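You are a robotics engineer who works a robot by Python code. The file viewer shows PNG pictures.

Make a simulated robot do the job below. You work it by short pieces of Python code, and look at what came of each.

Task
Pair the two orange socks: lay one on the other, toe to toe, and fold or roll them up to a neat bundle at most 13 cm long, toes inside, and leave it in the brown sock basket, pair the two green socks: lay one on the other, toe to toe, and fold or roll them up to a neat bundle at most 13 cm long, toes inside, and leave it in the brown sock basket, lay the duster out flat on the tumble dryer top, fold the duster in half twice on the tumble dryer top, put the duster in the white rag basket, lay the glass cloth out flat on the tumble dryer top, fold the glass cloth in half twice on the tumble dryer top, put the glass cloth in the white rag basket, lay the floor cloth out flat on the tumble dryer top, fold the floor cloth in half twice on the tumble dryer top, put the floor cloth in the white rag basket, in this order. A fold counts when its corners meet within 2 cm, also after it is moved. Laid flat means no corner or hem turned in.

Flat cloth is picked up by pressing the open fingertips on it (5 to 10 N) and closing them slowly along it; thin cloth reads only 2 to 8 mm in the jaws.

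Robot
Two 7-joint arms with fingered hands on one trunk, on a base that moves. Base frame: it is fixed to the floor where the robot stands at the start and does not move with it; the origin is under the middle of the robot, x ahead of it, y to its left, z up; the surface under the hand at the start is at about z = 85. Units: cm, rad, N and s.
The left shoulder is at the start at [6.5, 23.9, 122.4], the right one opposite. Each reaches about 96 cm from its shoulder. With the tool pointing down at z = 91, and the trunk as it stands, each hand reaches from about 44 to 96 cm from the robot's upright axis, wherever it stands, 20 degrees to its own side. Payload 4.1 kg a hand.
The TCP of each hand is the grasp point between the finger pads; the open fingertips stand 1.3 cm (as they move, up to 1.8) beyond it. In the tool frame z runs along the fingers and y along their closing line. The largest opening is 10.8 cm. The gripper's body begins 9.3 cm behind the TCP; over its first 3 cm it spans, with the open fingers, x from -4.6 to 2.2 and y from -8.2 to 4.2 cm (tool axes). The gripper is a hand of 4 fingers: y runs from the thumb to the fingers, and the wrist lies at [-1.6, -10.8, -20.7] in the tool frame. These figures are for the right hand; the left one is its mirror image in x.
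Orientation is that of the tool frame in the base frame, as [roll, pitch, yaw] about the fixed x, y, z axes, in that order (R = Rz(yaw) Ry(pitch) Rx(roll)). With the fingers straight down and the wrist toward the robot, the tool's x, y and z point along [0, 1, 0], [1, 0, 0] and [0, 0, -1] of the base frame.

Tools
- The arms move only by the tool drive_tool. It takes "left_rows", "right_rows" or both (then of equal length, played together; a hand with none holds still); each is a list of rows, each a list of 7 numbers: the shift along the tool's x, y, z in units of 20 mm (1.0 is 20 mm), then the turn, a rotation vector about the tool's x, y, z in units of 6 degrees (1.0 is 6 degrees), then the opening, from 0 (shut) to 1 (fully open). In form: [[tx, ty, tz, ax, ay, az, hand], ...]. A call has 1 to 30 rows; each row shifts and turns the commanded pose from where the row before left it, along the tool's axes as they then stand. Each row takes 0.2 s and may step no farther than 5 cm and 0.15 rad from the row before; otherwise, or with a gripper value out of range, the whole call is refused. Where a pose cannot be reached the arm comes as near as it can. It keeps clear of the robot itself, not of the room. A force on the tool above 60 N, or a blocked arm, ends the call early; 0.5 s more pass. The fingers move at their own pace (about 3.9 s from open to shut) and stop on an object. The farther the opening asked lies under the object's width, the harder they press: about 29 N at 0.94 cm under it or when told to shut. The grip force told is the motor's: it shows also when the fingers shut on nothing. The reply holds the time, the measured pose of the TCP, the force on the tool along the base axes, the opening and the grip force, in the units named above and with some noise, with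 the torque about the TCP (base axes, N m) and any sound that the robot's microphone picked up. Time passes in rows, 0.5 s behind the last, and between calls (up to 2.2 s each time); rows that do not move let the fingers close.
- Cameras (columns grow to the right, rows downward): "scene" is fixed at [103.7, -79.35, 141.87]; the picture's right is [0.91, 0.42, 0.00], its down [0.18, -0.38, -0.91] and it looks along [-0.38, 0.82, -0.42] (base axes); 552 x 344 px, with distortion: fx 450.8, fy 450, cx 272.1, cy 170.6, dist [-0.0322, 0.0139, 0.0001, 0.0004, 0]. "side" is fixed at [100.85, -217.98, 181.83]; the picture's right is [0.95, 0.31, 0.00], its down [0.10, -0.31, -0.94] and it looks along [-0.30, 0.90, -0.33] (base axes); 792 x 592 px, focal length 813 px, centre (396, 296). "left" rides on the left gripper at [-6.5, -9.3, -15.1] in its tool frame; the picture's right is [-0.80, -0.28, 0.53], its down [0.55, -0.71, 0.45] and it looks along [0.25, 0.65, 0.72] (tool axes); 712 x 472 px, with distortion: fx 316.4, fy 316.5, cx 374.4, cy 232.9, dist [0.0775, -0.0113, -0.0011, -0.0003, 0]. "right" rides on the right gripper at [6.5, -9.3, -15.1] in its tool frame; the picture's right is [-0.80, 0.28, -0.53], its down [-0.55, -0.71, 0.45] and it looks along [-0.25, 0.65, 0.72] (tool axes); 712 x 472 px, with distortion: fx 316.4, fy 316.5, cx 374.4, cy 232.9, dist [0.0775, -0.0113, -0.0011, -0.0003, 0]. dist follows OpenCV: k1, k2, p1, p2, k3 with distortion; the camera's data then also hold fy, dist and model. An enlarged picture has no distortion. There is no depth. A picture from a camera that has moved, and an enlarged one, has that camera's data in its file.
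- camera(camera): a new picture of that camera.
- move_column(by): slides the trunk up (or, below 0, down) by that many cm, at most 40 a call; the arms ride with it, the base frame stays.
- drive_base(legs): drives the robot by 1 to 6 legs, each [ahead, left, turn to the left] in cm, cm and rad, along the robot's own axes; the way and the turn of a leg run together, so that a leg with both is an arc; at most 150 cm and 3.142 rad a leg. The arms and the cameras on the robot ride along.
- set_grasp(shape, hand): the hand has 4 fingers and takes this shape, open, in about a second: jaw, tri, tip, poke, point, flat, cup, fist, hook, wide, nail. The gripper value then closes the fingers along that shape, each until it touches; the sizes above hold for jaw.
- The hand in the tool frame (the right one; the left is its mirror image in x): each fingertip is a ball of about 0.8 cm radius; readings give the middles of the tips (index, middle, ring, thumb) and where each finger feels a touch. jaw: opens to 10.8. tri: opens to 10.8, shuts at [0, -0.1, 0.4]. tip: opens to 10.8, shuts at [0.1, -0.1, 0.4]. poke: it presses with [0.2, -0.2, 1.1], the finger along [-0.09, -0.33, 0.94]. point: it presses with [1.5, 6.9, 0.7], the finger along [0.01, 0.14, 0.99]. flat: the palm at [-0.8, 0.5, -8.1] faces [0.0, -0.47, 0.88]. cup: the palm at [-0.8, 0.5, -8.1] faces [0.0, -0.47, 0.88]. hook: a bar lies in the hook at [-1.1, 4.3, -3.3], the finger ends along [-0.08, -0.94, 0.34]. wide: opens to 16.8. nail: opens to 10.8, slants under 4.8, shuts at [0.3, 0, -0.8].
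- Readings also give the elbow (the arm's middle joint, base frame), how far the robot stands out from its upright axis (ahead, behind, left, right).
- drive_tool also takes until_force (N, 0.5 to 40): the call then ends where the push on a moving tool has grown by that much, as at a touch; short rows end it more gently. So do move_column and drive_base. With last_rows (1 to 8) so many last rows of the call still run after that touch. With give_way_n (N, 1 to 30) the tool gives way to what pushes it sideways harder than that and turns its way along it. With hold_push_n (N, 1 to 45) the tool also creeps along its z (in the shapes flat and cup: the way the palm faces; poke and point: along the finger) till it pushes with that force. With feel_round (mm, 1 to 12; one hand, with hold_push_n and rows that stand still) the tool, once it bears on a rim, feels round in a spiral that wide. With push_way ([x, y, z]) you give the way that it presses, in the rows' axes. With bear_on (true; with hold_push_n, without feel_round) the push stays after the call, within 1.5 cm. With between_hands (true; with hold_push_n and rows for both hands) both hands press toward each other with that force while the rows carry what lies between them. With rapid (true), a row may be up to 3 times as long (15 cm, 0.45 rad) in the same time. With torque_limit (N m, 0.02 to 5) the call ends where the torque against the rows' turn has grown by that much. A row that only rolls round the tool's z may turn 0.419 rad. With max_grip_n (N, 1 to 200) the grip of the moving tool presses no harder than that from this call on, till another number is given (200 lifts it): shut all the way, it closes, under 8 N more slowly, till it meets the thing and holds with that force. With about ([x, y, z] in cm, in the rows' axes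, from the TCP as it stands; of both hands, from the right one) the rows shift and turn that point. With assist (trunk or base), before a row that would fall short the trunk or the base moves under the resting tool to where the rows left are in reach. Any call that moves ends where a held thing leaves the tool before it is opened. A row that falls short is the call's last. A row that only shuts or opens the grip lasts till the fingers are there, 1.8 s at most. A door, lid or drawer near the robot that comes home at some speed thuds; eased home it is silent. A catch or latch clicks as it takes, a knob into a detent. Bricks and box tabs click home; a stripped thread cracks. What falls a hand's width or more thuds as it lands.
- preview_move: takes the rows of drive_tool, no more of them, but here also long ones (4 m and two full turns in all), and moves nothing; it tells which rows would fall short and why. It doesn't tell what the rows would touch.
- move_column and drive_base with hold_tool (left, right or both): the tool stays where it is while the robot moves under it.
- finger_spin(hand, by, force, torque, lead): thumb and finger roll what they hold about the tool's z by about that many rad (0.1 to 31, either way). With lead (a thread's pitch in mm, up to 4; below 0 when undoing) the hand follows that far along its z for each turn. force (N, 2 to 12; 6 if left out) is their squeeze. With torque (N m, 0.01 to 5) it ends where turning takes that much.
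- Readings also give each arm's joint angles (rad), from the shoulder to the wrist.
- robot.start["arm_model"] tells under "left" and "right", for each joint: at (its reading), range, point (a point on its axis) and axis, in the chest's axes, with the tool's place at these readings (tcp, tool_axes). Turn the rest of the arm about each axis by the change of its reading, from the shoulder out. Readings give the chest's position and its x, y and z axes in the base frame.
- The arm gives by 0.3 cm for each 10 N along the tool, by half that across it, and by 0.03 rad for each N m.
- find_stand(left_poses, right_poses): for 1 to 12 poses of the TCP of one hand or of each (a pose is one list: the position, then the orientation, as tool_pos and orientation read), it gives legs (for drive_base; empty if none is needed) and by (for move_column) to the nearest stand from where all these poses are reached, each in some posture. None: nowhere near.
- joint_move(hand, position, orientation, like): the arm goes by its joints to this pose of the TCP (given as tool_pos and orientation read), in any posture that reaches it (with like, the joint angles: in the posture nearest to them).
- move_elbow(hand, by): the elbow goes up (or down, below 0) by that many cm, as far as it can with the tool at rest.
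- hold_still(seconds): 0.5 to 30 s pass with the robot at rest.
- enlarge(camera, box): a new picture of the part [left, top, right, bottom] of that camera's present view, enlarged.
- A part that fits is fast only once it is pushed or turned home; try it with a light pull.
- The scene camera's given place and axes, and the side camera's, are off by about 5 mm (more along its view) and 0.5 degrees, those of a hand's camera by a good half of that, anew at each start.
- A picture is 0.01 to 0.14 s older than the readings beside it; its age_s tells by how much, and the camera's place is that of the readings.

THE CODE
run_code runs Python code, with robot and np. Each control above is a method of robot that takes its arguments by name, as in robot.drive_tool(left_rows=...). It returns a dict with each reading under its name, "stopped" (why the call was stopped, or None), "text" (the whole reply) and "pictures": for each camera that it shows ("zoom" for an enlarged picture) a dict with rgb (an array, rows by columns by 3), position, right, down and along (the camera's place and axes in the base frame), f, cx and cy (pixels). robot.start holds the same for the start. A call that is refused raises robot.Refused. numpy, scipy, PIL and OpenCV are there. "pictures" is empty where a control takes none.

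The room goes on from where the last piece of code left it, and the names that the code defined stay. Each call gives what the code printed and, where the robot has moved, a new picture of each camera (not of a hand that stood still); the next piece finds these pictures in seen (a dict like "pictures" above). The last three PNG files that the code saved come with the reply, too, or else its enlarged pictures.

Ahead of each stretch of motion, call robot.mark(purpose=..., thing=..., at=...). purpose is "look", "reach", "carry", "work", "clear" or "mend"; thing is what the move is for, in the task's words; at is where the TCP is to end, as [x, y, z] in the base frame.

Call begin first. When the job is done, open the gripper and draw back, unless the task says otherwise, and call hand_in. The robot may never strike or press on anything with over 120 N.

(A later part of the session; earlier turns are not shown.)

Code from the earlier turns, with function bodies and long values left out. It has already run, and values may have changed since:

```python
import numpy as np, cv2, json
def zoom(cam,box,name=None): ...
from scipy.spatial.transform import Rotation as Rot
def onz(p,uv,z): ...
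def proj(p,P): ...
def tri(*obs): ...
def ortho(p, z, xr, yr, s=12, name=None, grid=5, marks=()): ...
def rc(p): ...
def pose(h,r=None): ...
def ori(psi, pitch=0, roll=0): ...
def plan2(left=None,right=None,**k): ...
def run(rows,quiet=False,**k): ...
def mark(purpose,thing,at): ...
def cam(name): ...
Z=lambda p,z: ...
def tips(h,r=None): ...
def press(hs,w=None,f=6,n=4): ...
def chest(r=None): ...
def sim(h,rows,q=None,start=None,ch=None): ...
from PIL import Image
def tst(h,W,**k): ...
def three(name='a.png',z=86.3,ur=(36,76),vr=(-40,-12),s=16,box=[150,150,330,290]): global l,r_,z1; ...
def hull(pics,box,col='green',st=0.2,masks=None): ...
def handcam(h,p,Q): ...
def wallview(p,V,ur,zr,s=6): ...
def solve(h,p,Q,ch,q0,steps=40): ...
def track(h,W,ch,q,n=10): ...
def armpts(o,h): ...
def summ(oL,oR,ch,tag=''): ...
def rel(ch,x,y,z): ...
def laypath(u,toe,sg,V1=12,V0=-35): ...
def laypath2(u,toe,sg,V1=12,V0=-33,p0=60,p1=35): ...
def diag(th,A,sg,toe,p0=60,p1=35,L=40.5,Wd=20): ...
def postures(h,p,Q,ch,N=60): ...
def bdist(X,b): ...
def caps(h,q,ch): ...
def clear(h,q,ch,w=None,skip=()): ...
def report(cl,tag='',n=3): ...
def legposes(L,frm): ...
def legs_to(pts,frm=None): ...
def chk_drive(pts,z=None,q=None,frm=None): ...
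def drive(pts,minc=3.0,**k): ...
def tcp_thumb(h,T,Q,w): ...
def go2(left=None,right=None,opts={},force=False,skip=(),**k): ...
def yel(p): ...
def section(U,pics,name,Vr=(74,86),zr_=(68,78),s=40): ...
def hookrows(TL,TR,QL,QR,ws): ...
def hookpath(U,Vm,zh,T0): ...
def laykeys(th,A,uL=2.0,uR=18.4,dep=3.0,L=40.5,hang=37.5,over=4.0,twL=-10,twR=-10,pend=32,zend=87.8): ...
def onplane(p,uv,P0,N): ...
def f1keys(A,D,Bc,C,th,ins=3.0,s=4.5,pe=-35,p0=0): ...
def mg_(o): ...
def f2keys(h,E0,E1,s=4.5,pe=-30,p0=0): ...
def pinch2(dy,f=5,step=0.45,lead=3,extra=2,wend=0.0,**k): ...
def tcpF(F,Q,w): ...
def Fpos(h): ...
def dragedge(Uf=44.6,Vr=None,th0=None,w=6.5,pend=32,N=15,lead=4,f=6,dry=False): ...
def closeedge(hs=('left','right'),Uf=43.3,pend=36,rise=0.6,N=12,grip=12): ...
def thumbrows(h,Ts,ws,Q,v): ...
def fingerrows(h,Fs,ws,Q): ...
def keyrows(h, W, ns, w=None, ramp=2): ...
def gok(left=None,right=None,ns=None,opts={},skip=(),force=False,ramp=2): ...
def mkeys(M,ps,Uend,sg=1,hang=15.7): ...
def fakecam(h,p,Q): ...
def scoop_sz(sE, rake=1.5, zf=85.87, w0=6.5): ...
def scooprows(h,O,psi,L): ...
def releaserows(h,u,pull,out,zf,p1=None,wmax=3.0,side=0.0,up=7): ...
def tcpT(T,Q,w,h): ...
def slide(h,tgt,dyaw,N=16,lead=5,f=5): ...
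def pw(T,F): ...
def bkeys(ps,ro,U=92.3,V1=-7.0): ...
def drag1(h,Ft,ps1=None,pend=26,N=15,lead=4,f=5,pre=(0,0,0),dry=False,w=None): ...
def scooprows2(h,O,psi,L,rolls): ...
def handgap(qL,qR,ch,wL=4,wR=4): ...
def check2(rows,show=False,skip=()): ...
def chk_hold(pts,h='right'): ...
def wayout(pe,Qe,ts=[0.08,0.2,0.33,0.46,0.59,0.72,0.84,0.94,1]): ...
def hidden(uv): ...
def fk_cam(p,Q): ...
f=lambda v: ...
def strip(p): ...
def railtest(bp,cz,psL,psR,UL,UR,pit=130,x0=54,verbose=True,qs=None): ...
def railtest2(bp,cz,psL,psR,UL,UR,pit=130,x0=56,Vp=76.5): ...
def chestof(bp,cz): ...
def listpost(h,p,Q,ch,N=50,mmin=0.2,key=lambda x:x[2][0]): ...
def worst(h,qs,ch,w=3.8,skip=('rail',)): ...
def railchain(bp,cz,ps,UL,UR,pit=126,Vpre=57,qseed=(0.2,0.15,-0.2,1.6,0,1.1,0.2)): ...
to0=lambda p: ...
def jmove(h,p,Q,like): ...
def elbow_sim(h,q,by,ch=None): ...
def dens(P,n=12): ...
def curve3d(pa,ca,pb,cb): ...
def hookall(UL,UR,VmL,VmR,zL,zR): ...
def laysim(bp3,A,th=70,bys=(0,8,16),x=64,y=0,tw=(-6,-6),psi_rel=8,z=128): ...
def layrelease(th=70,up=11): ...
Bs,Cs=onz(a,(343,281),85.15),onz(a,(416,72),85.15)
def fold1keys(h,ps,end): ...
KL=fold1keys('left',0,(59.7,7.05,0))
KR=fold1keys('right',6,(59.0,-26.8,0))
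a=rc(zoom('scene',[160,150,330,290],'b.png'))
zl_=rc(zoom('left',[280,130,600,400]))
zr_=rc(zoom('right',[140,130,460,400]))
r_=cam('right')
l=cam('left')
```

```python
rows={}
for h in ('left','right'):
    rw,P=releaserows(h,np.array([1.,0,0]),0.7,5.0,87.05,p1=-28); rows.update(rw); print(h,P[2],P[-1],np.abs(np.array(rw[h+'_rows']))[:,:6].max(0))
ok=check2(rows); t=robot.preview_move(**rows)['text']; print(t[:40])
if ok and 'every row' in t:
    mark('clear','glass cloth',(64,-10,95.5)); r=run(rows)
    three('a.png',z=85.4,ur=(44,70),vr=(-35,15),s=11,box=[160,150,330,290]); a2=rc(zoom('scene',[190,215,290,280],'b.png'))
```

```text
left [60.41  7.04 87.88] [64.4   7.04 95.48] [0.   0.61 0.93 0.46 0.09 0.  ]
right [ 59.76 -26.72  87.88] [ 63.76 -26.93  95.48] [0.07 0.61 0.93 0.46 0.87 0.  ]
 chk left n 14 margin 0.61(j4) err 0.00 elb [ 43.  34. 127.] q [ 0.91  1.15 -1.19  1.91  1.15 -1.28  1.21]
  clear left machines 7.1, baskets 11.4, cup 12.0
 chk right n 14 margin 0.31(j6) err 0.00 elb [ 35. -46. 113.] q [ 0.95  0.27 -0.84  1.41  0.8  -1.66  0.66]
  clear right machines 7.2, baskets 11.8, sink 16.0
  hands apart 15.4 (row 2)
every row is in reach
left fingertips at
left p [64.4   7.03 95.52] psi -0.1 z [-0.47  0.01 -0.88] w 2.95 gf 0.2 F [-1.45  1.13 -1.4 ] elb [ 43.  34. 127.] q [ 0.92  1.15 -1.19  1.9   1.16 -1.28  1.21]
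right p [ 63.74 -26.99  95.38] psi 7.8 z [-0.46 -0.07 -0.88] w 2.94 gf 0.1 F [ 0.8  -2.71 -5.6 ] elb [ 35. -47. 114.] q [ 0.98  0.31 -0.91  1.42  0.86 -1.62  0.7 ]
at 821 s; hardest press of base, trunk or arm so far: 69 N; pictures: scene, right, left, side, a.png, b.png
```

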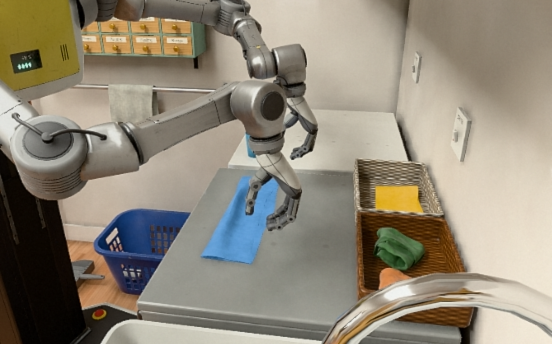

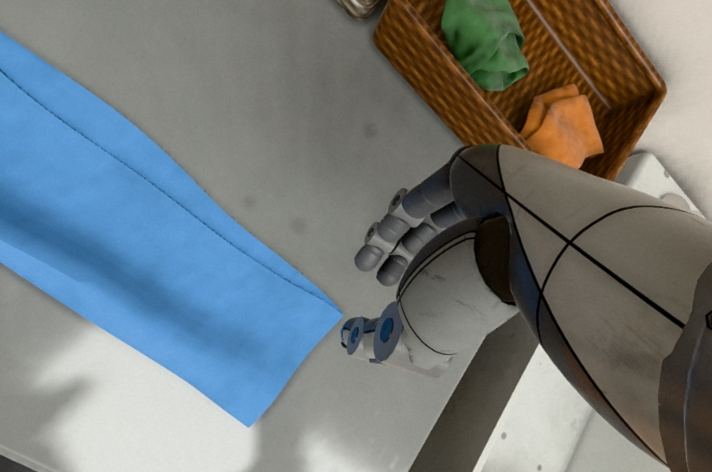

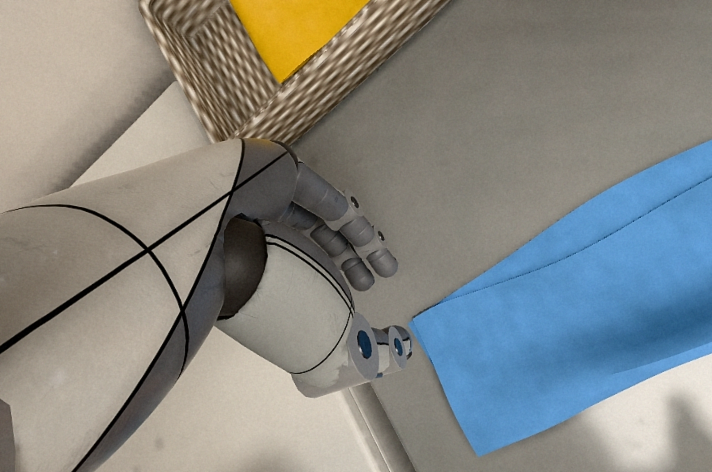

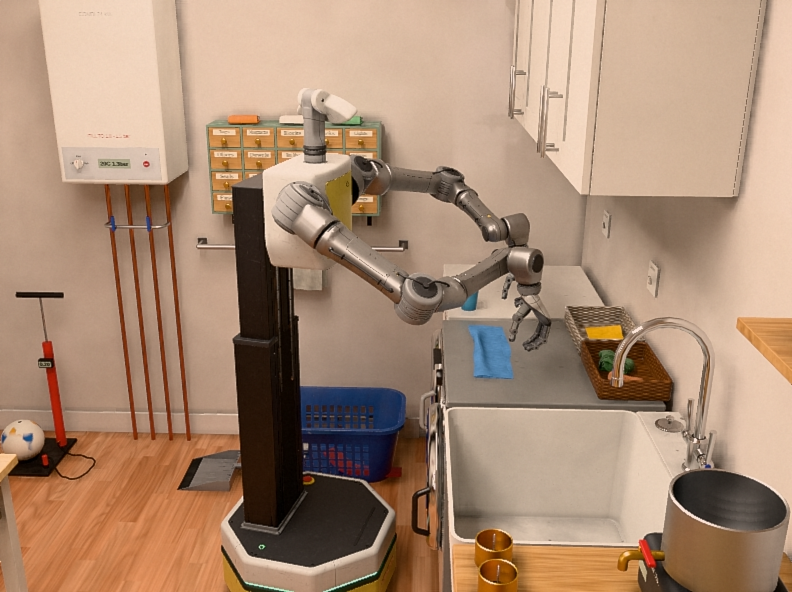

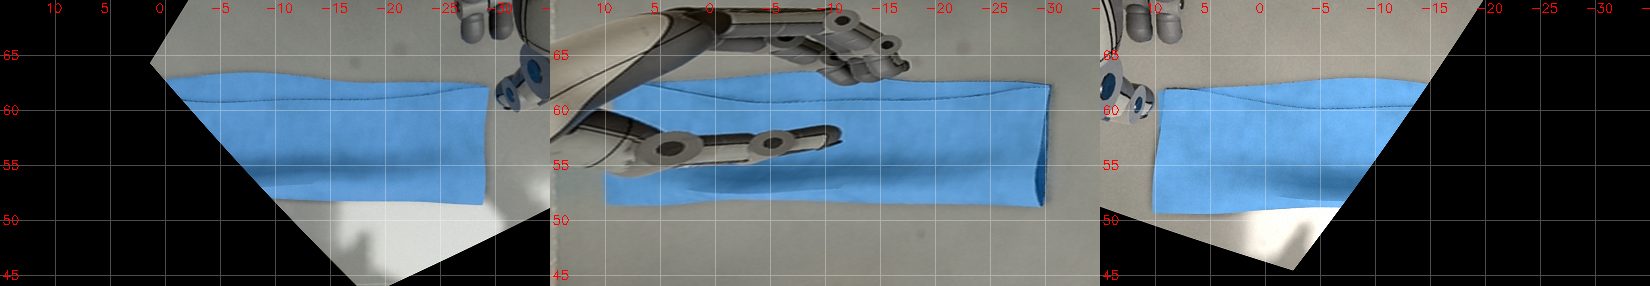

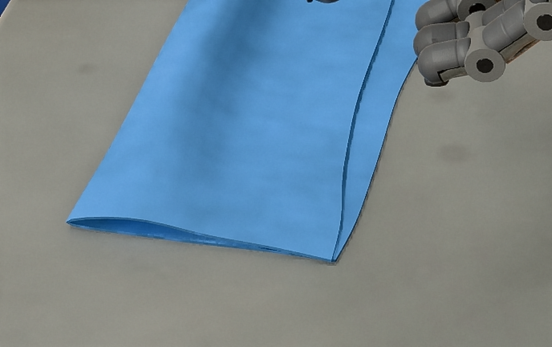

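```python
Q=ori(76,-0.8,0); p=np.array([56.6,-9.6,87.2])
WR=[((60,-17,95),ori(50,-10),10.6),(Z(p,91.5),Q,10.6),(p,Q,10.6)]
WL=[((54,9,98),ori(-15,-8),6.5),((40,11,97),ori(-36,22),6.5)]
rows=plan2(WL,WR,rad=5); o=sim('right',rows['right_rows'])
o2=track('right',[((55.8,-4.8,86.5),ori(76+53,0))],chest(),o[-1][0],n=10); print('slide',np.round(mg_(o2),2),o2[-1][0],o2[-1][1][3].round(0),worst('right',[x[0] for x in o2],chest()))
mark('reach','glass cloth',p)
r=go2(left=WL,right=WR,rad=5); print(tips('right'))
three('a.png',z=85.4,ur=(44,70),vr=(-35,15),s=11,box=[160,150,330,290])
```

```text
slide [0.   0.36 2.  ] [ 1.11 -0.05 -1.13  0.95  1.63 -1.36 -1.44] [ 38. -33. 116.] [('machines', 7.5), ('sink', 14.8)]
 chk left n 14 margin 0.01(j4) err 0.00 elb [ 19.  48. 132.] q [-0.28  1.61 -0.9   2.36 -1.15 -0.6   2.15]
  clear left cup 11.2, cabinet 11.8, machines 16.3
 chk right n 14 margin 0.40(j6) err 0.00 elb [ 32. -45. 109.] q [ 0.84  0.25 -1.11  1.56  1.02 -1.03 -0.29]
  clear right machines 8.5, sink 14.4, baskets 16.2
  hands apart 13.6 (row 10)
left p [40.03 11.05 97.  ] psi -36.2 z [ 0.3  -0.22 -0.93] w 6.34 gf 0.0 F [-1.41 -2.82  0.2 ] elb [ 19.  48. 132.] q [-0.29  1.61 -0.89  2.35 -1.13 -0.59  2.14]
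right p [56.57 -9.58 87.27] psi 75.8 z [-0.01 -0.   -1.  ] w 10.5 gf 0.0 F [ 0.73 -0.72 -1.1 ] elb [ 32. -45. 109.] q [ 0.83  0.24 -1.1   1.55  1.03 -1.04 -0.3 ]
[[ 57.14  -3.52  86.84]
 [ 58.89  -4.    86.76]
 [ 60.73  -4.38  87.06]
 [ 55.77 -15.57  87.06]]
at 824 s; hardest press of base, trunk or arm so far: 69 N; pictures: scene, right, left, side, a.png
```

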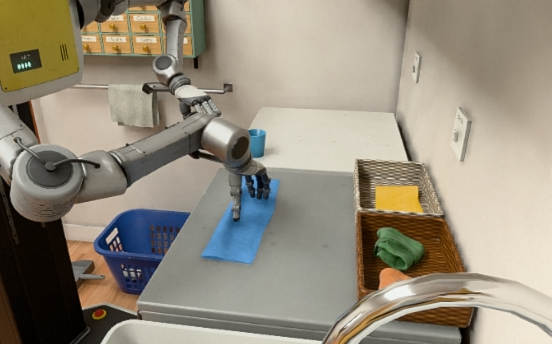

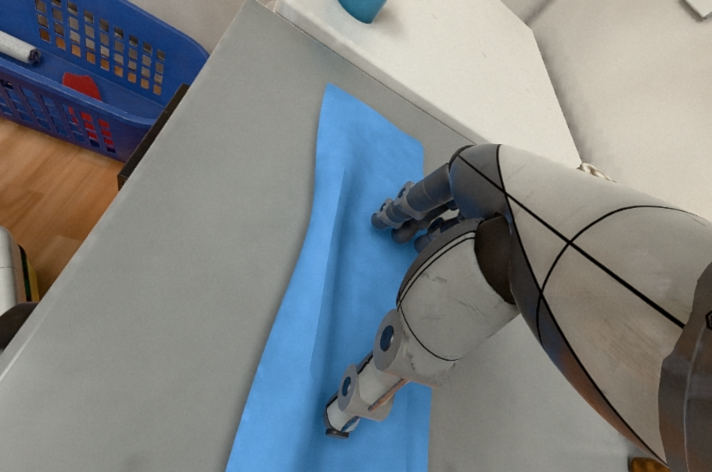

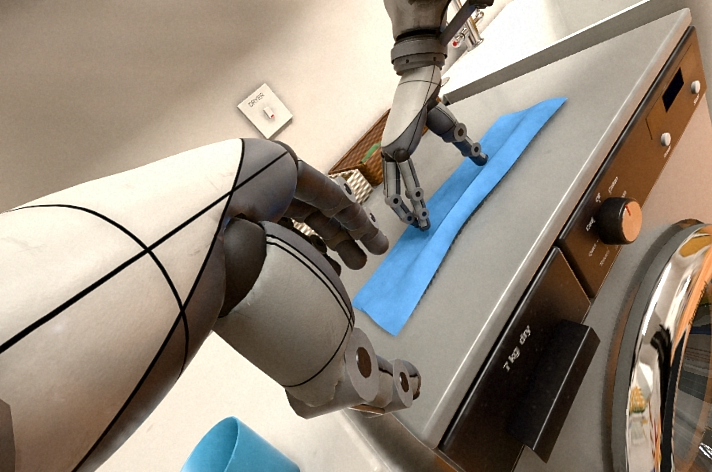

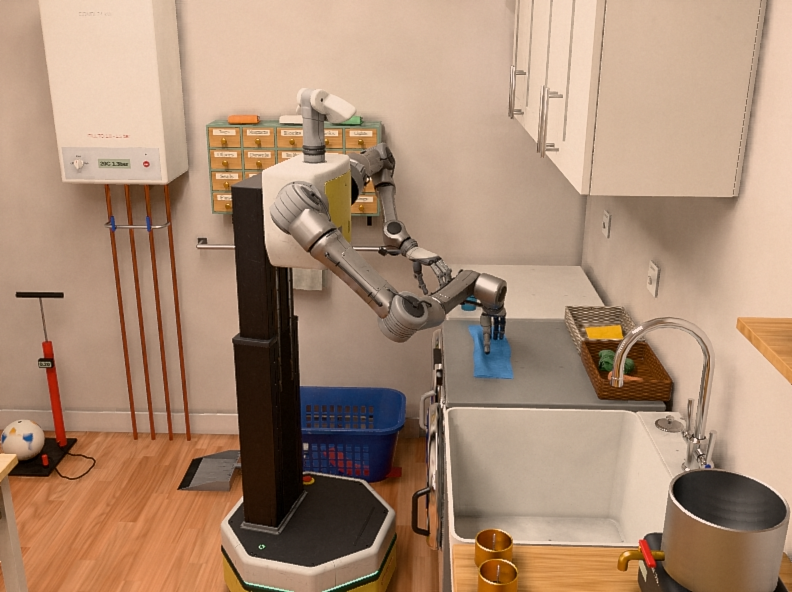

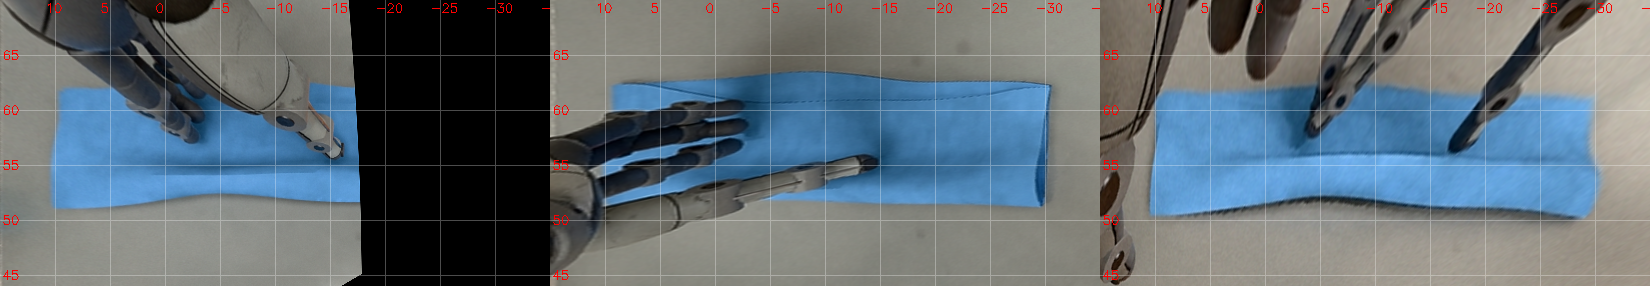

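```python
mark('work','glass cloth',(55.6,-4.6,86.5))
r=slide('right',(55.6,-4.6),53,N=16,lead=5,f=4); print(tips('right'))
three('a.png',z=85.4,ur=(32,78),vr=(-26,16),s=12,box=[150,130,360,280])
```

```text
chk right n 21 margin 0.37(j2) err 0.00 elb [ 38. -33. 116.] q [ 1.11 -0.03 -1.12  1.    1.61 -1.37 -1.39]
  clear right machines 8.5, sink 14.4, panel 16.3
  hands apart 8.3 (row 20)
every row is in reach
right fingertips at the last pose, as 
right p [55.7  -4.55 86.44] psi 128.5 z [-0. -0. -1.] w 10.49 gf 0.0 F [ 3.4  -3.44  4.  ] elb [ 37. -33. 115.] q [ 1.09 -0.04 -1.1   0.98  1.59 -1.37 -1.42]
[[51.23 -0.43 86.02]
 [52.67  0.68 85.96]
 [54.08  1.91 86.26]
 [59.99 -8.81 86.22]]
at 829 s; hardest press of base, trunk or arm so far: 69 N; pictures: scene, right, side, a.png
```

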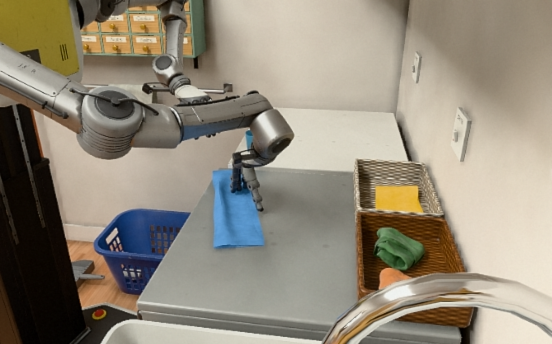

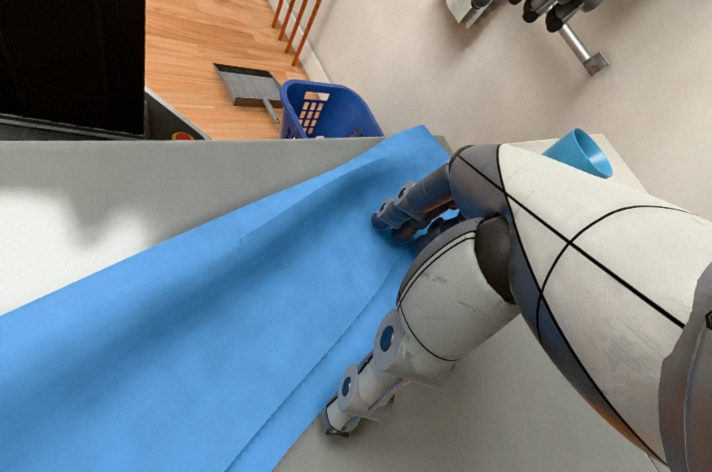

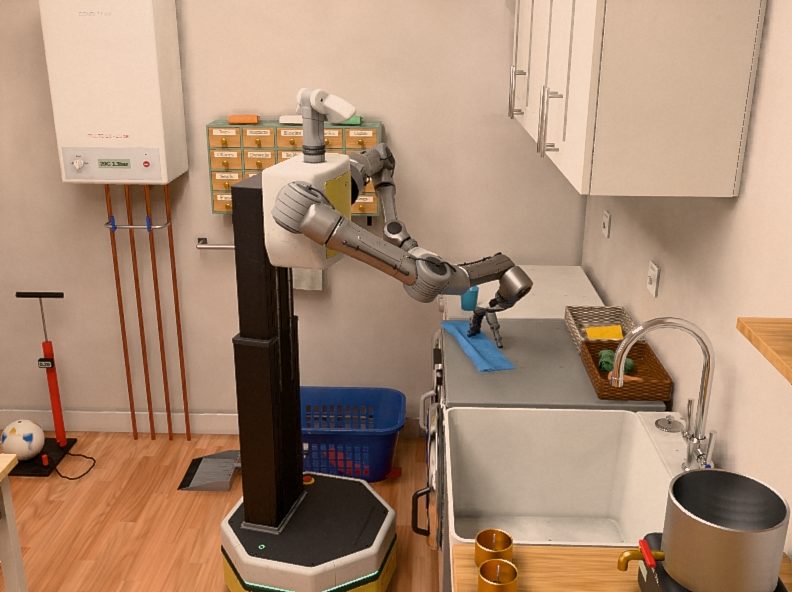

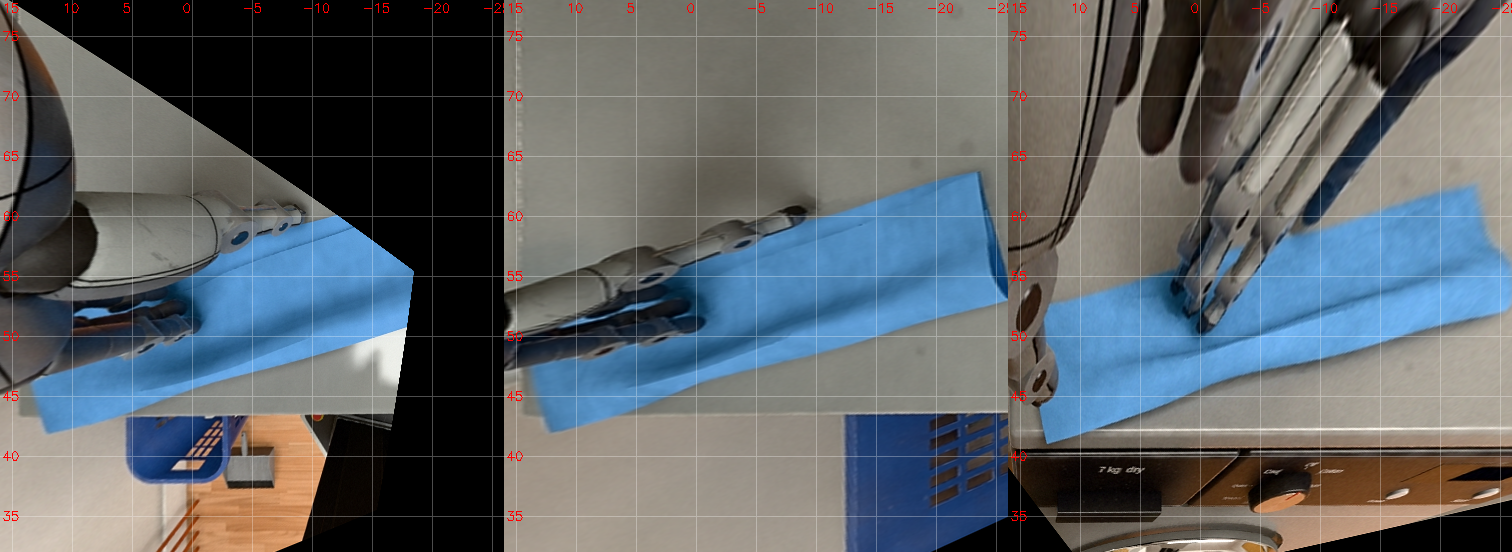

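```python
Q=ori(96,1.4,0); p=np.array([53.3,-5.8,86.9]); p0,Q0=pose('right')
mark('mend','glass cloth',p)
r=go2(right=[(p0+[0,0,1.6],Q0,10.6),(Z(p,88.3),Q,10.6),(p,Q,10.6)],rad=1.2,v=2)
if r and not r['stopped']:
    r=press(['right'],f=5,n=3); print(tips('right'))
    three('a.png',z=85.4,ur=(32,78),vr=(-30,18),s=11,box=[150,130,360,280])
```

```text
chk right n 8 margin 0.37(j2) err 0.00 elb [ 33. -43. 110.] q [ 0.89  0.19 -1.14  1.5   1.27 -1.07 -0.66]
  clear right machines 8.1, panel 14.4, sink 15.3
  hands apart 8.0 (row 1)
right p [53.22 -5.83 86.65] psi 96.4 z [-0.    0.01 -1.  ] w 10.49 gf 0.1 F [ 0.01 -1.46 -2.2 ] elb [ 34. -43. 112.] q [ 0.95  0.21 -1.21  1.5   1.32 -1.01 -0.64]
right p [53.26 -5.83 86.31] psi 96.4 z [ 0.    0.02 -1.  ] w 10.5 gf 0.1 F [ 0.7  -1.96  7.4 ] elb [ 34. -43. 111.] q [ 0.94  0.21 -1.21  1.49  1.32 -1.   -0.65]
[[ 51.66   0.05  86.02]
 [ 53.48   0.33  86.08]
 [ 55.32   0.5   86.29]
 [ 54.68 -11.8   85.95]]
at 832 s; hardest press of base, trunk or arm so far: 69 N; pictures: scene, right, side, a.png
```

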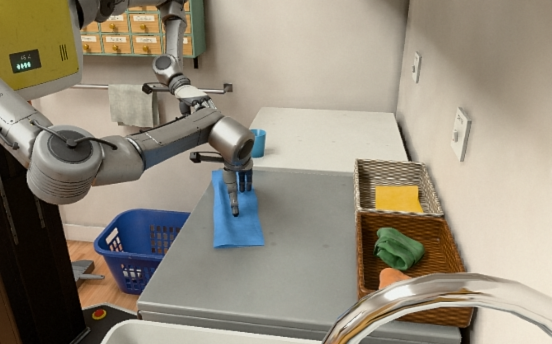

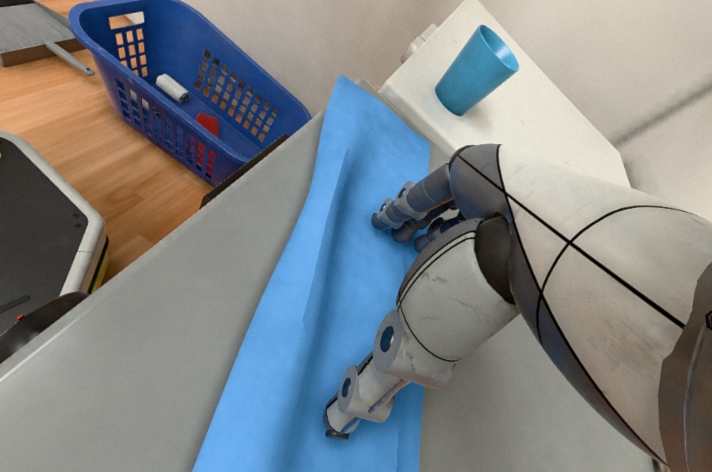

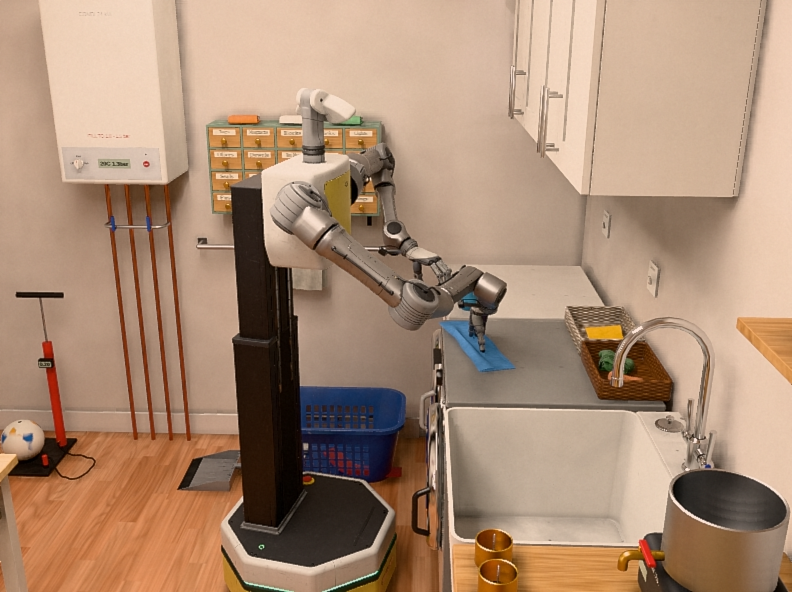

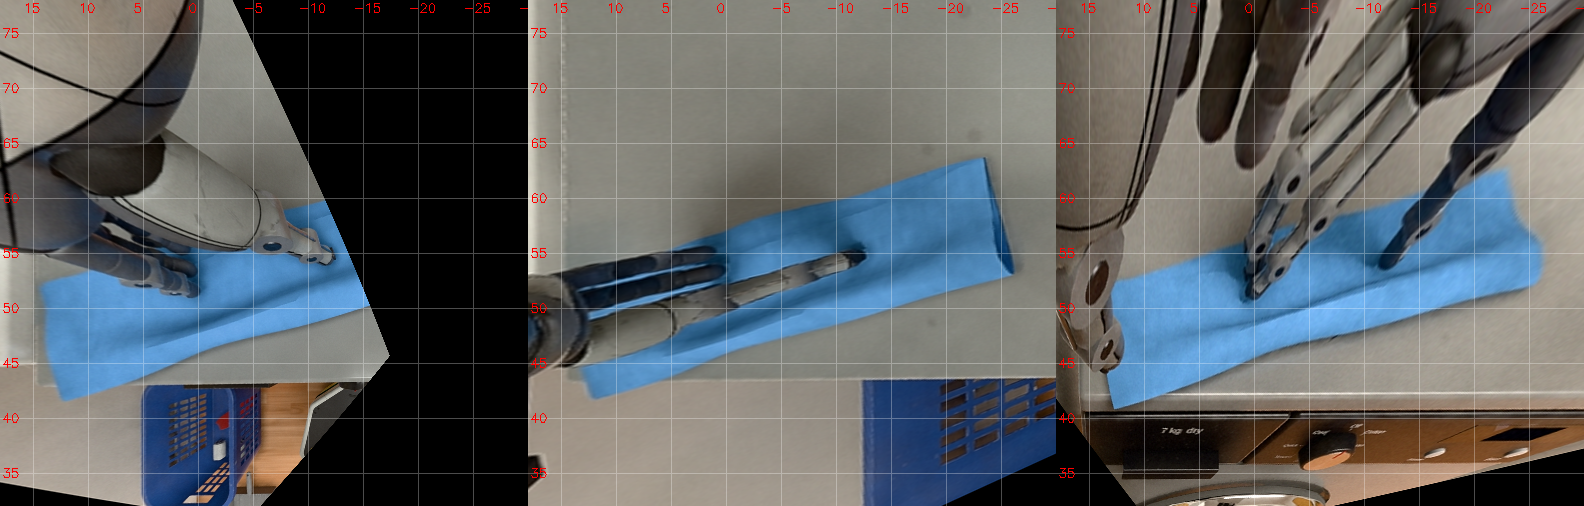

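```python
mark('work','glass cloth',(56.3,-4.7,86.4))
r=slide('right',(56.3,-4.7),36,N=13,lead=0,f=6); print(tips('right'))
three('a.png',z=85.4,ur=(32,80),vr=(-26,18),s=11,box=[150,130,360,280])
```

```text
chk right n 13 margin 0.32(j2) err 0.00 elb [ 38. -31. 117.] q [ 1.15 -0.08 -1.15  0.84  1.7  -1.38 -1.56]
  clear right machines 7.5, panel 13.9, doors 16.1
  hands apart 9.3 (row 10)
every row is in reach
right fingertips at the last pose, as 
right p [56.32 -4.59 86.34] psi 132.3 z [-0.02  0.02 -1.  ] w 10.51 gf 0.1 F [-1.54 -4.76  6.  ] elb [ 38. -31. 117.] q [ 1.15 -0.08 -1.13  0.83  1.69 -1.4  -1.56]
[[51.56 -0.65 86.06]
 [52.89  0.53 86.14]
 [54.28  1.75 86.34]
 [60.91 -8.54 86.02]]
at 835 s; hardest press of base, trunk or arm so far: 69 N; pictures: scene, right, side, a.png
```

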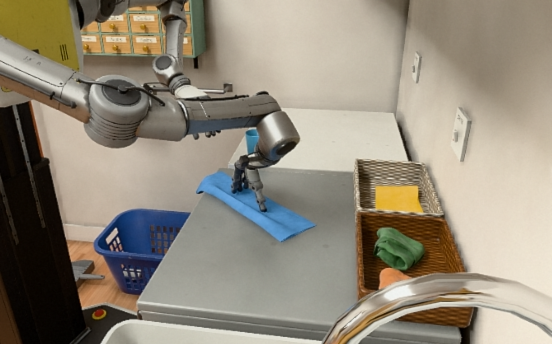

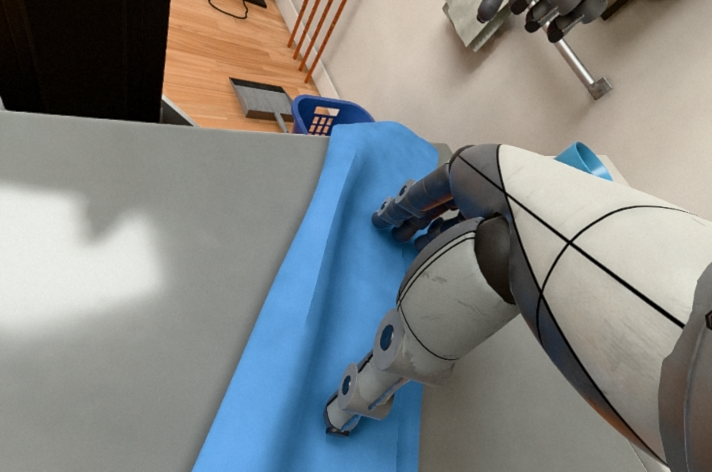

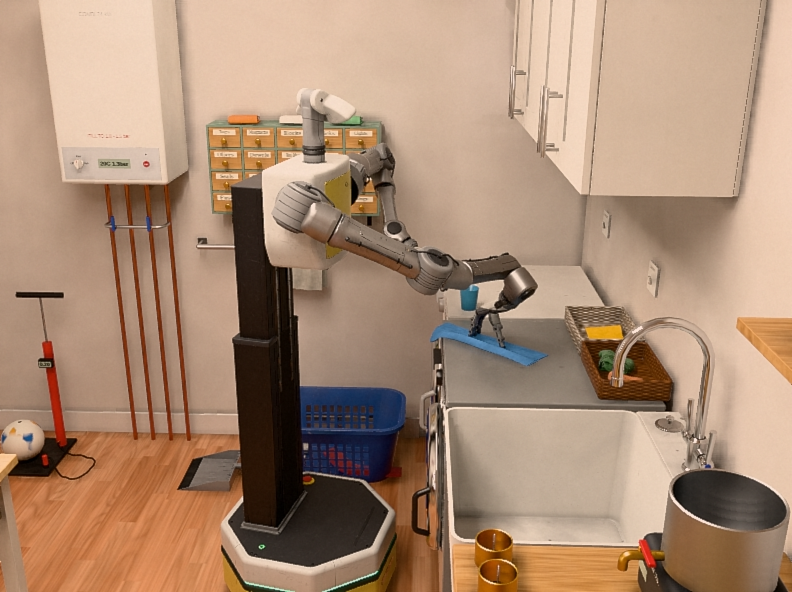

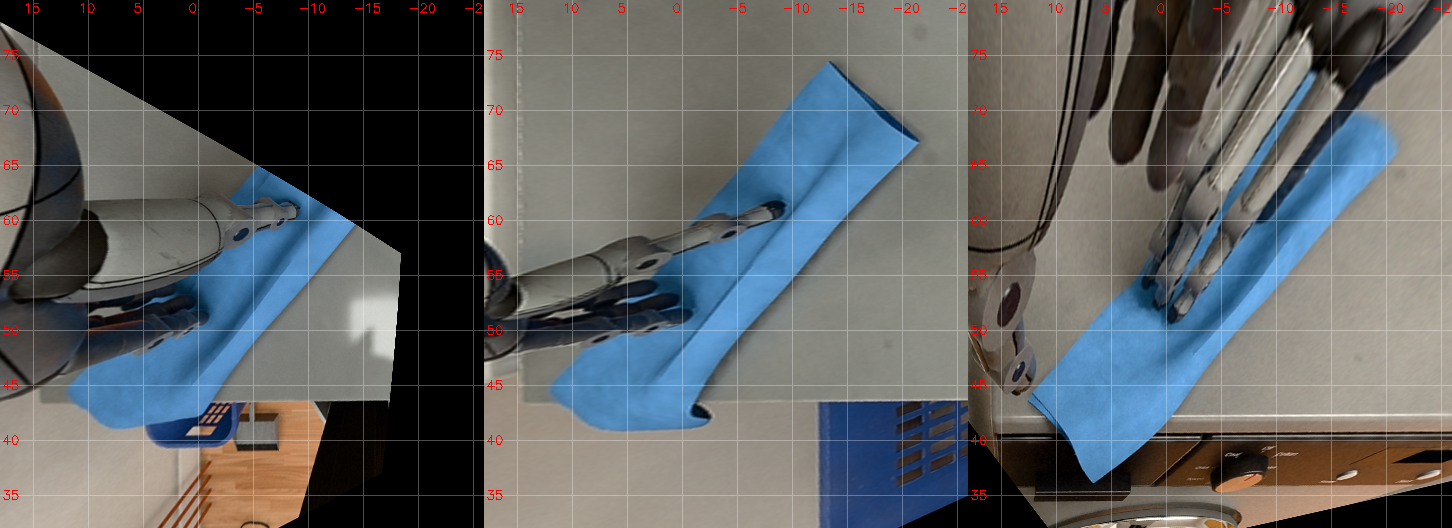

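```python
l=cam('left'); print(proj(l,[[40,7,84]]))
zl_=rc(zoom('left',[350,230,560,420],'a.png')); a=rc(zoom('scene',[180,155,260,215],'b.png')); b=rc(zoom('side',[415,310,485,365],'c.png'))
```

```text
[[507.97 355.76]]
at 835 s; hardest press of base, trunk or arm so far: 69 N; pictures: a.png, b.png, c.png
```

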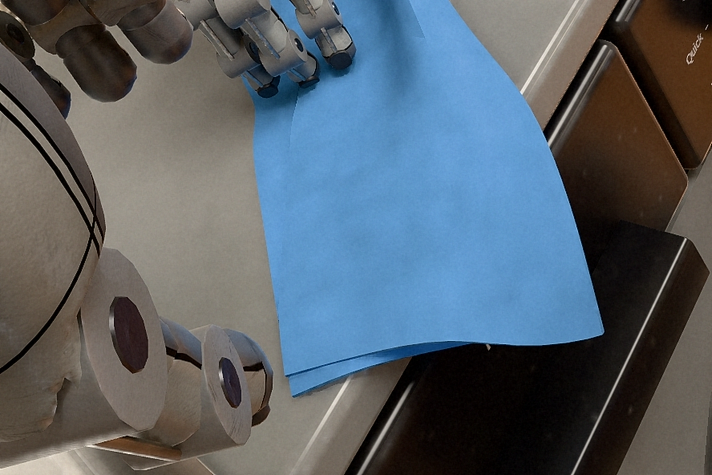

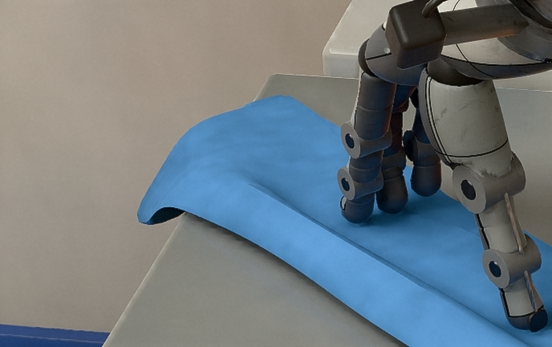

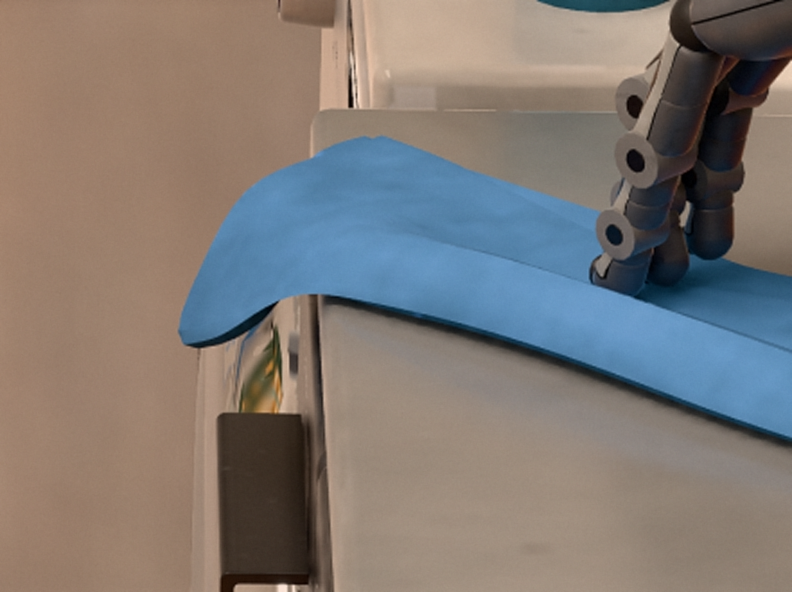

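```python
print('crease',tri((zl_,(603,335)),(a,(140,222))),tri((zl_,(603,335)),(b,(180,338))))
print('free',tri((zl_,(286,376)),(a,(286,97))),tri((zl_,(286,376)),(b,(378,137))), onz(zl_,(286,376),85.5), onz(zl_,(291,397),85.2))
print('mid',tri((zl_,(470,343)),(a,(195,127))),tri((zl_,(470,343)),(b,(255,185))))
a3=rc(zoom('scene',[250,195,340,255],'b.png'))
print(np.round(scoop_sz(5.2),1))
```

```text
crease (array([38.59,  5.23, 80.96]), [0.24, 0.24]) (array([38.05,  5.6 , 82.27]), [0.34, 0.34])
free (array([44.59, 12.18, 85.11]), [0.1, 0.1]) (array([44.01, 12.29, 86.14]), [0.36, 0.36]) [44.11 12.17 85.5 ] [43.75 12.6  85.2 ]
mid (array([40.37,  8.45, 84.59]), [0.62, 0.62]) (array([39.87,  8.58, 85.76]), [0.79, 0.79])
[[-4.3 82.9 34.9  7.3]
 [-3.9 81.6 35.2  7.6]
 [-2.8 80.8 37.6  8.2]
 [-1.5 80.6 38.5  8.4]
 [-0.7 80.4 39.   7.9]
 [-0.4 80.2 38.6  7.5]
 [-0.3 80.2 40.9  7.1]
 [-0.2 80.2 44.1  6.5]
 [-0.1 80.3 46.4  6.1]
 [-0.1 81.  50.   5.6]
 [-0.1 81.8 54.   5. ]
 [ 0.  82.6 56.   4.4]
 [ 0.1 83.5 57.   3.8]
 [ 0.2 84.4 56.   3.1]
 [ 0.4 85.  53.   2.4]
 [ 0.6 85.5 50.   1.8]
 [ 0.8 85.8 47.   1.2]
 [ 0.9 85.9 44.   0.6]
 [ 0.9 86.  42.   0. ]
 [ 0.9 86.  42.   0. ]
 [ 0.9 86.  42.   0. ]]
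at 835 s; hardest press of base, trunk or arm so far: 69 N; pictures: b.png
```

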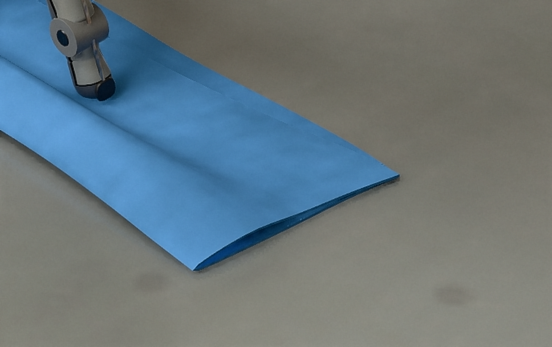

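```python
psL=-41; O=np.array([41.45,6.4])
L2_=[pw((-4.6,83.2),(2.2,88.6)),pw((-3.9,81.7),(3.0,87.4)),pw((-2.7,80.9),(3.9,87.0)),pw((-1.5,80.7),(4.4,86.9)),pw((-0.6,80.8),(4.5,86.9)),(-0.2,81.4,52,5.4),(-0.1,82.1,55,4.8),(0,82.8,56,4.2),(0.1,83.6,57,3.6),(0.2,84.4,56,3.0),(0.4,85,53,2.4),(0.6,85.5,50,1.8),(0.8,85.8,47,1.2),(0.9,85.9,44,0.6),(0.9,86,42,0),(0.9,86,42,0),(0.9,86,42,0)]
print(np.round(L2_[:6],1))
rw,P=scooprows('left',O,psL,L2_); Q0=ori(psL,L2_[0][2]); pR,QR_=pose('right')
WL=[(P[0]+[-0.5,0.4,5],Q0,L2_[0][3]),(P[0],Q0,L2_[0][3])]; WR=[(pR+[0.3,-0.3,4],QR_,10.6),((60,-16,98),ori(112,0),10.6),((63,-35,100),ori(72,4),10.6)]
mark('reach','glass cloth',P[0])
r=go2(left=WL,right=WR,rad=4)
three('a.png',z=85.4,ur=(32,80),vr=(-26,18),s=11,box=[150,130,360,280])
```

```text
[[-4.6 83.2 38.5  7.1]
 [-3.9 81.7 39.6  7.3]
 [-2.7 80.9 42.7  7.4]
 [-1.5 80.7 46.4  7. ]
 [-0.6 80.8 50.1  6.4]
 [-0.2 81.4 52.   5.4]]
 chk left n 13 margin 0.17(j4) err 0.00 elb [ 17.  46. 118.] q [-0.2   1.23 -0.95  1.92 -1.9  -0.62  2.67]
  clear left machines 7.0, panel 7.6, doors 10.7
 chk right n 13 margin 0.34(j2) err 0.00 elb [ 29. -62. 120.] q [ 0.95  0.74 -0.89  1.61  1.6  -1.09 -0.64]
  clear right machines 8.7, sink 12.2, panel 17.1
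  hands apart 7.8 (row 1)
left p [40.46  7.2  86.18] psi -40.7 z [ 0.47 -0.41 -0.78] w 7.06 gf 0.0 F [-1.36 -0.76 -0.1 ] elb [ 17.  46. 118.] q [-0.19  1.24 -0.95  1.92 -1.89 -0.62  2.67]
right p [ 62.95 -35.04  99.9 ] psi 72.3 z [ 0.02  0.06 -1.  ] w 10.39 gf 0.0 F [ 0.   -0.73 -2.6 ] elb [ 29. -62. 121.] q [ 0.99  0.77 -0.95  1.62  1.63 -1.04 -0.64]
at 838 s; hardest press of base, trunk or arm so far: 69 N; pictures: scene, right, left, side, a.png
```

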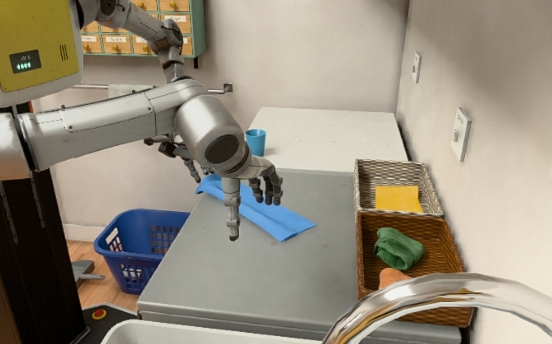

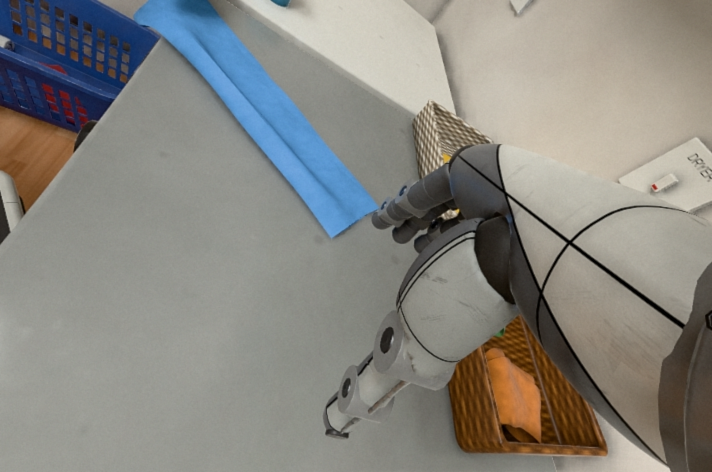

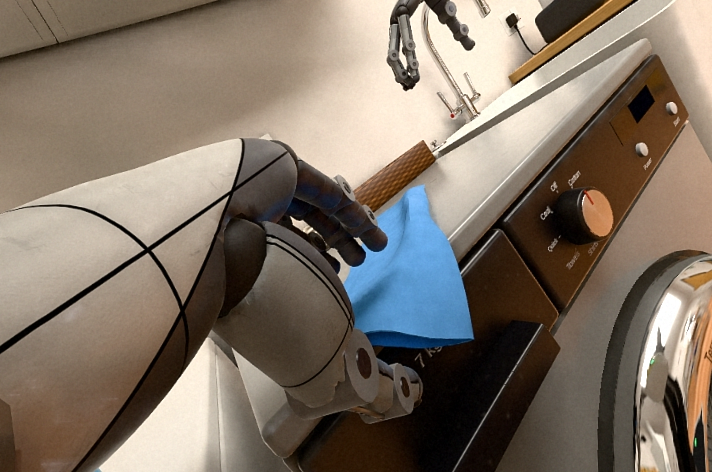

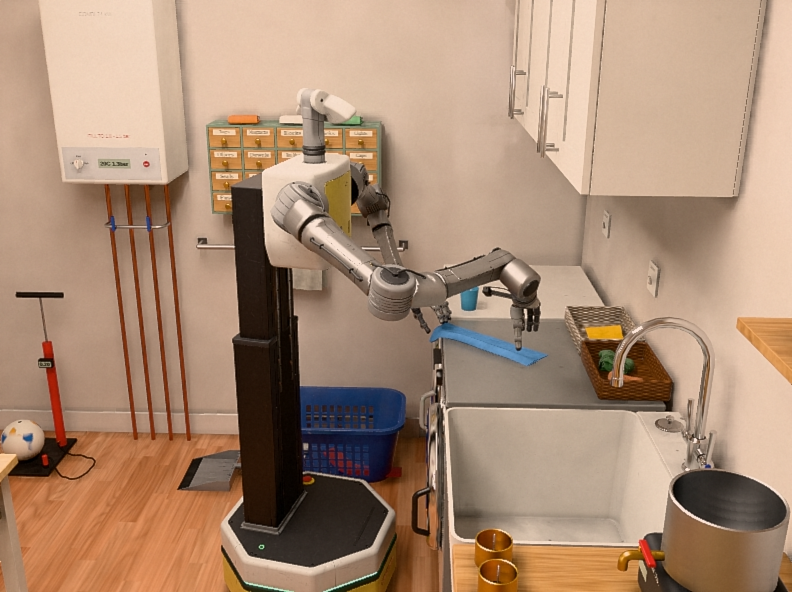

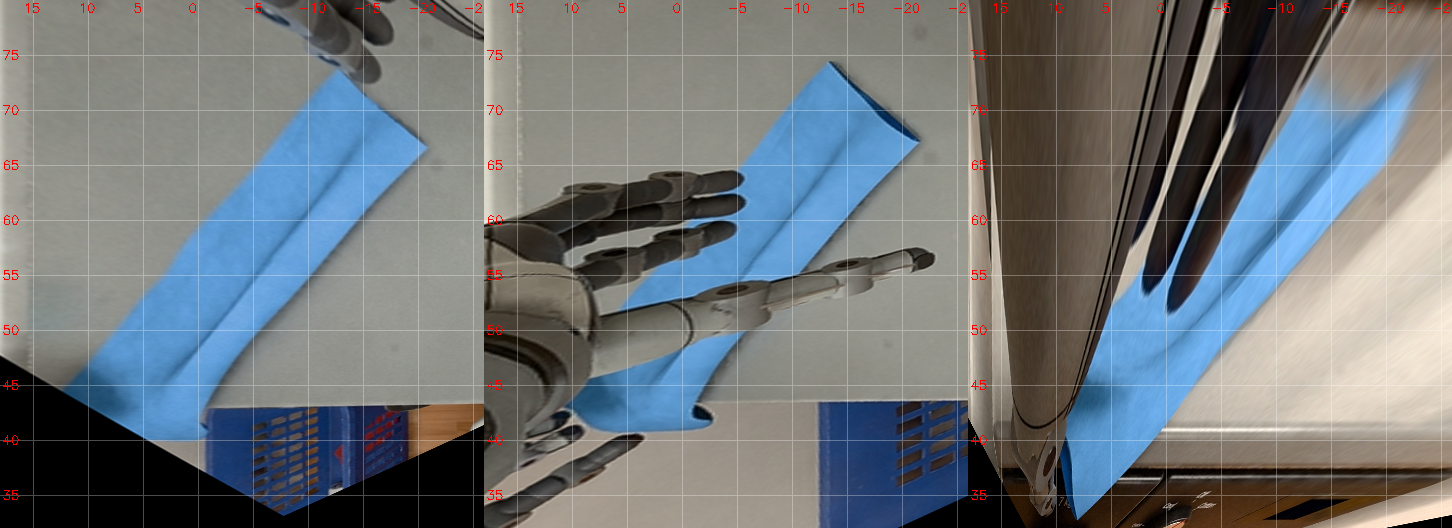

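```python
rw,P=scooprows('left',O,psL,L2_[1:]); ok=check2(rw); t=robot.preview_move(**rw)['text']; print(t[:40],np.abs(np.array(rw['left_rows']))[:,:6].max(0))
if ok and 'every row' in t:
    mark('reach','glass cloth',P[-1]); r=run(rw,max_grip_n=14); print(tips('left'))
    zl_=rc(zoom('left',[300,200,560,400],'a.png')); a=rc(zoom('scene',[170,145,250,205],'b.png')); b=rc(zoom('side',[410,300,480,355],'c.png'))
```

```text
chk left n 16 margin 0.11(j7) err 0.00 elb [ 18.  45. 117.] q [-0.15  1.2  -0.95  1.89 -1.92 -0.64  2.69]
  clear left machines 3.3, panel 3.5, doors 8.1
  hands apart 37.3 (row 2)
every row is in reach
left fingertips at [0.03 0.25 0.73 0.61 0.01 0.04]
left p [42.43  5.6  86.81] psi -41.0 z [ 0.51 -0.44 -0.74] w 0.0 gf 14.2 F [-0.51 -1.83  0.9 ] elb [ 18.  45. 116.] q [-0.16  1.19 -0.94  1.89 -1.92 -0.64  2.69]
[[42.17  4.61 86.62]
 [43.64  5.97 86.79]
 [44.35  7.64 86.81]
 [41.85  6.07 85.65]]
at 842 s; hardest press of base, trunk or arm so far: 69 N; pictures: scene, left, side, a.png, b.png, c.png
```

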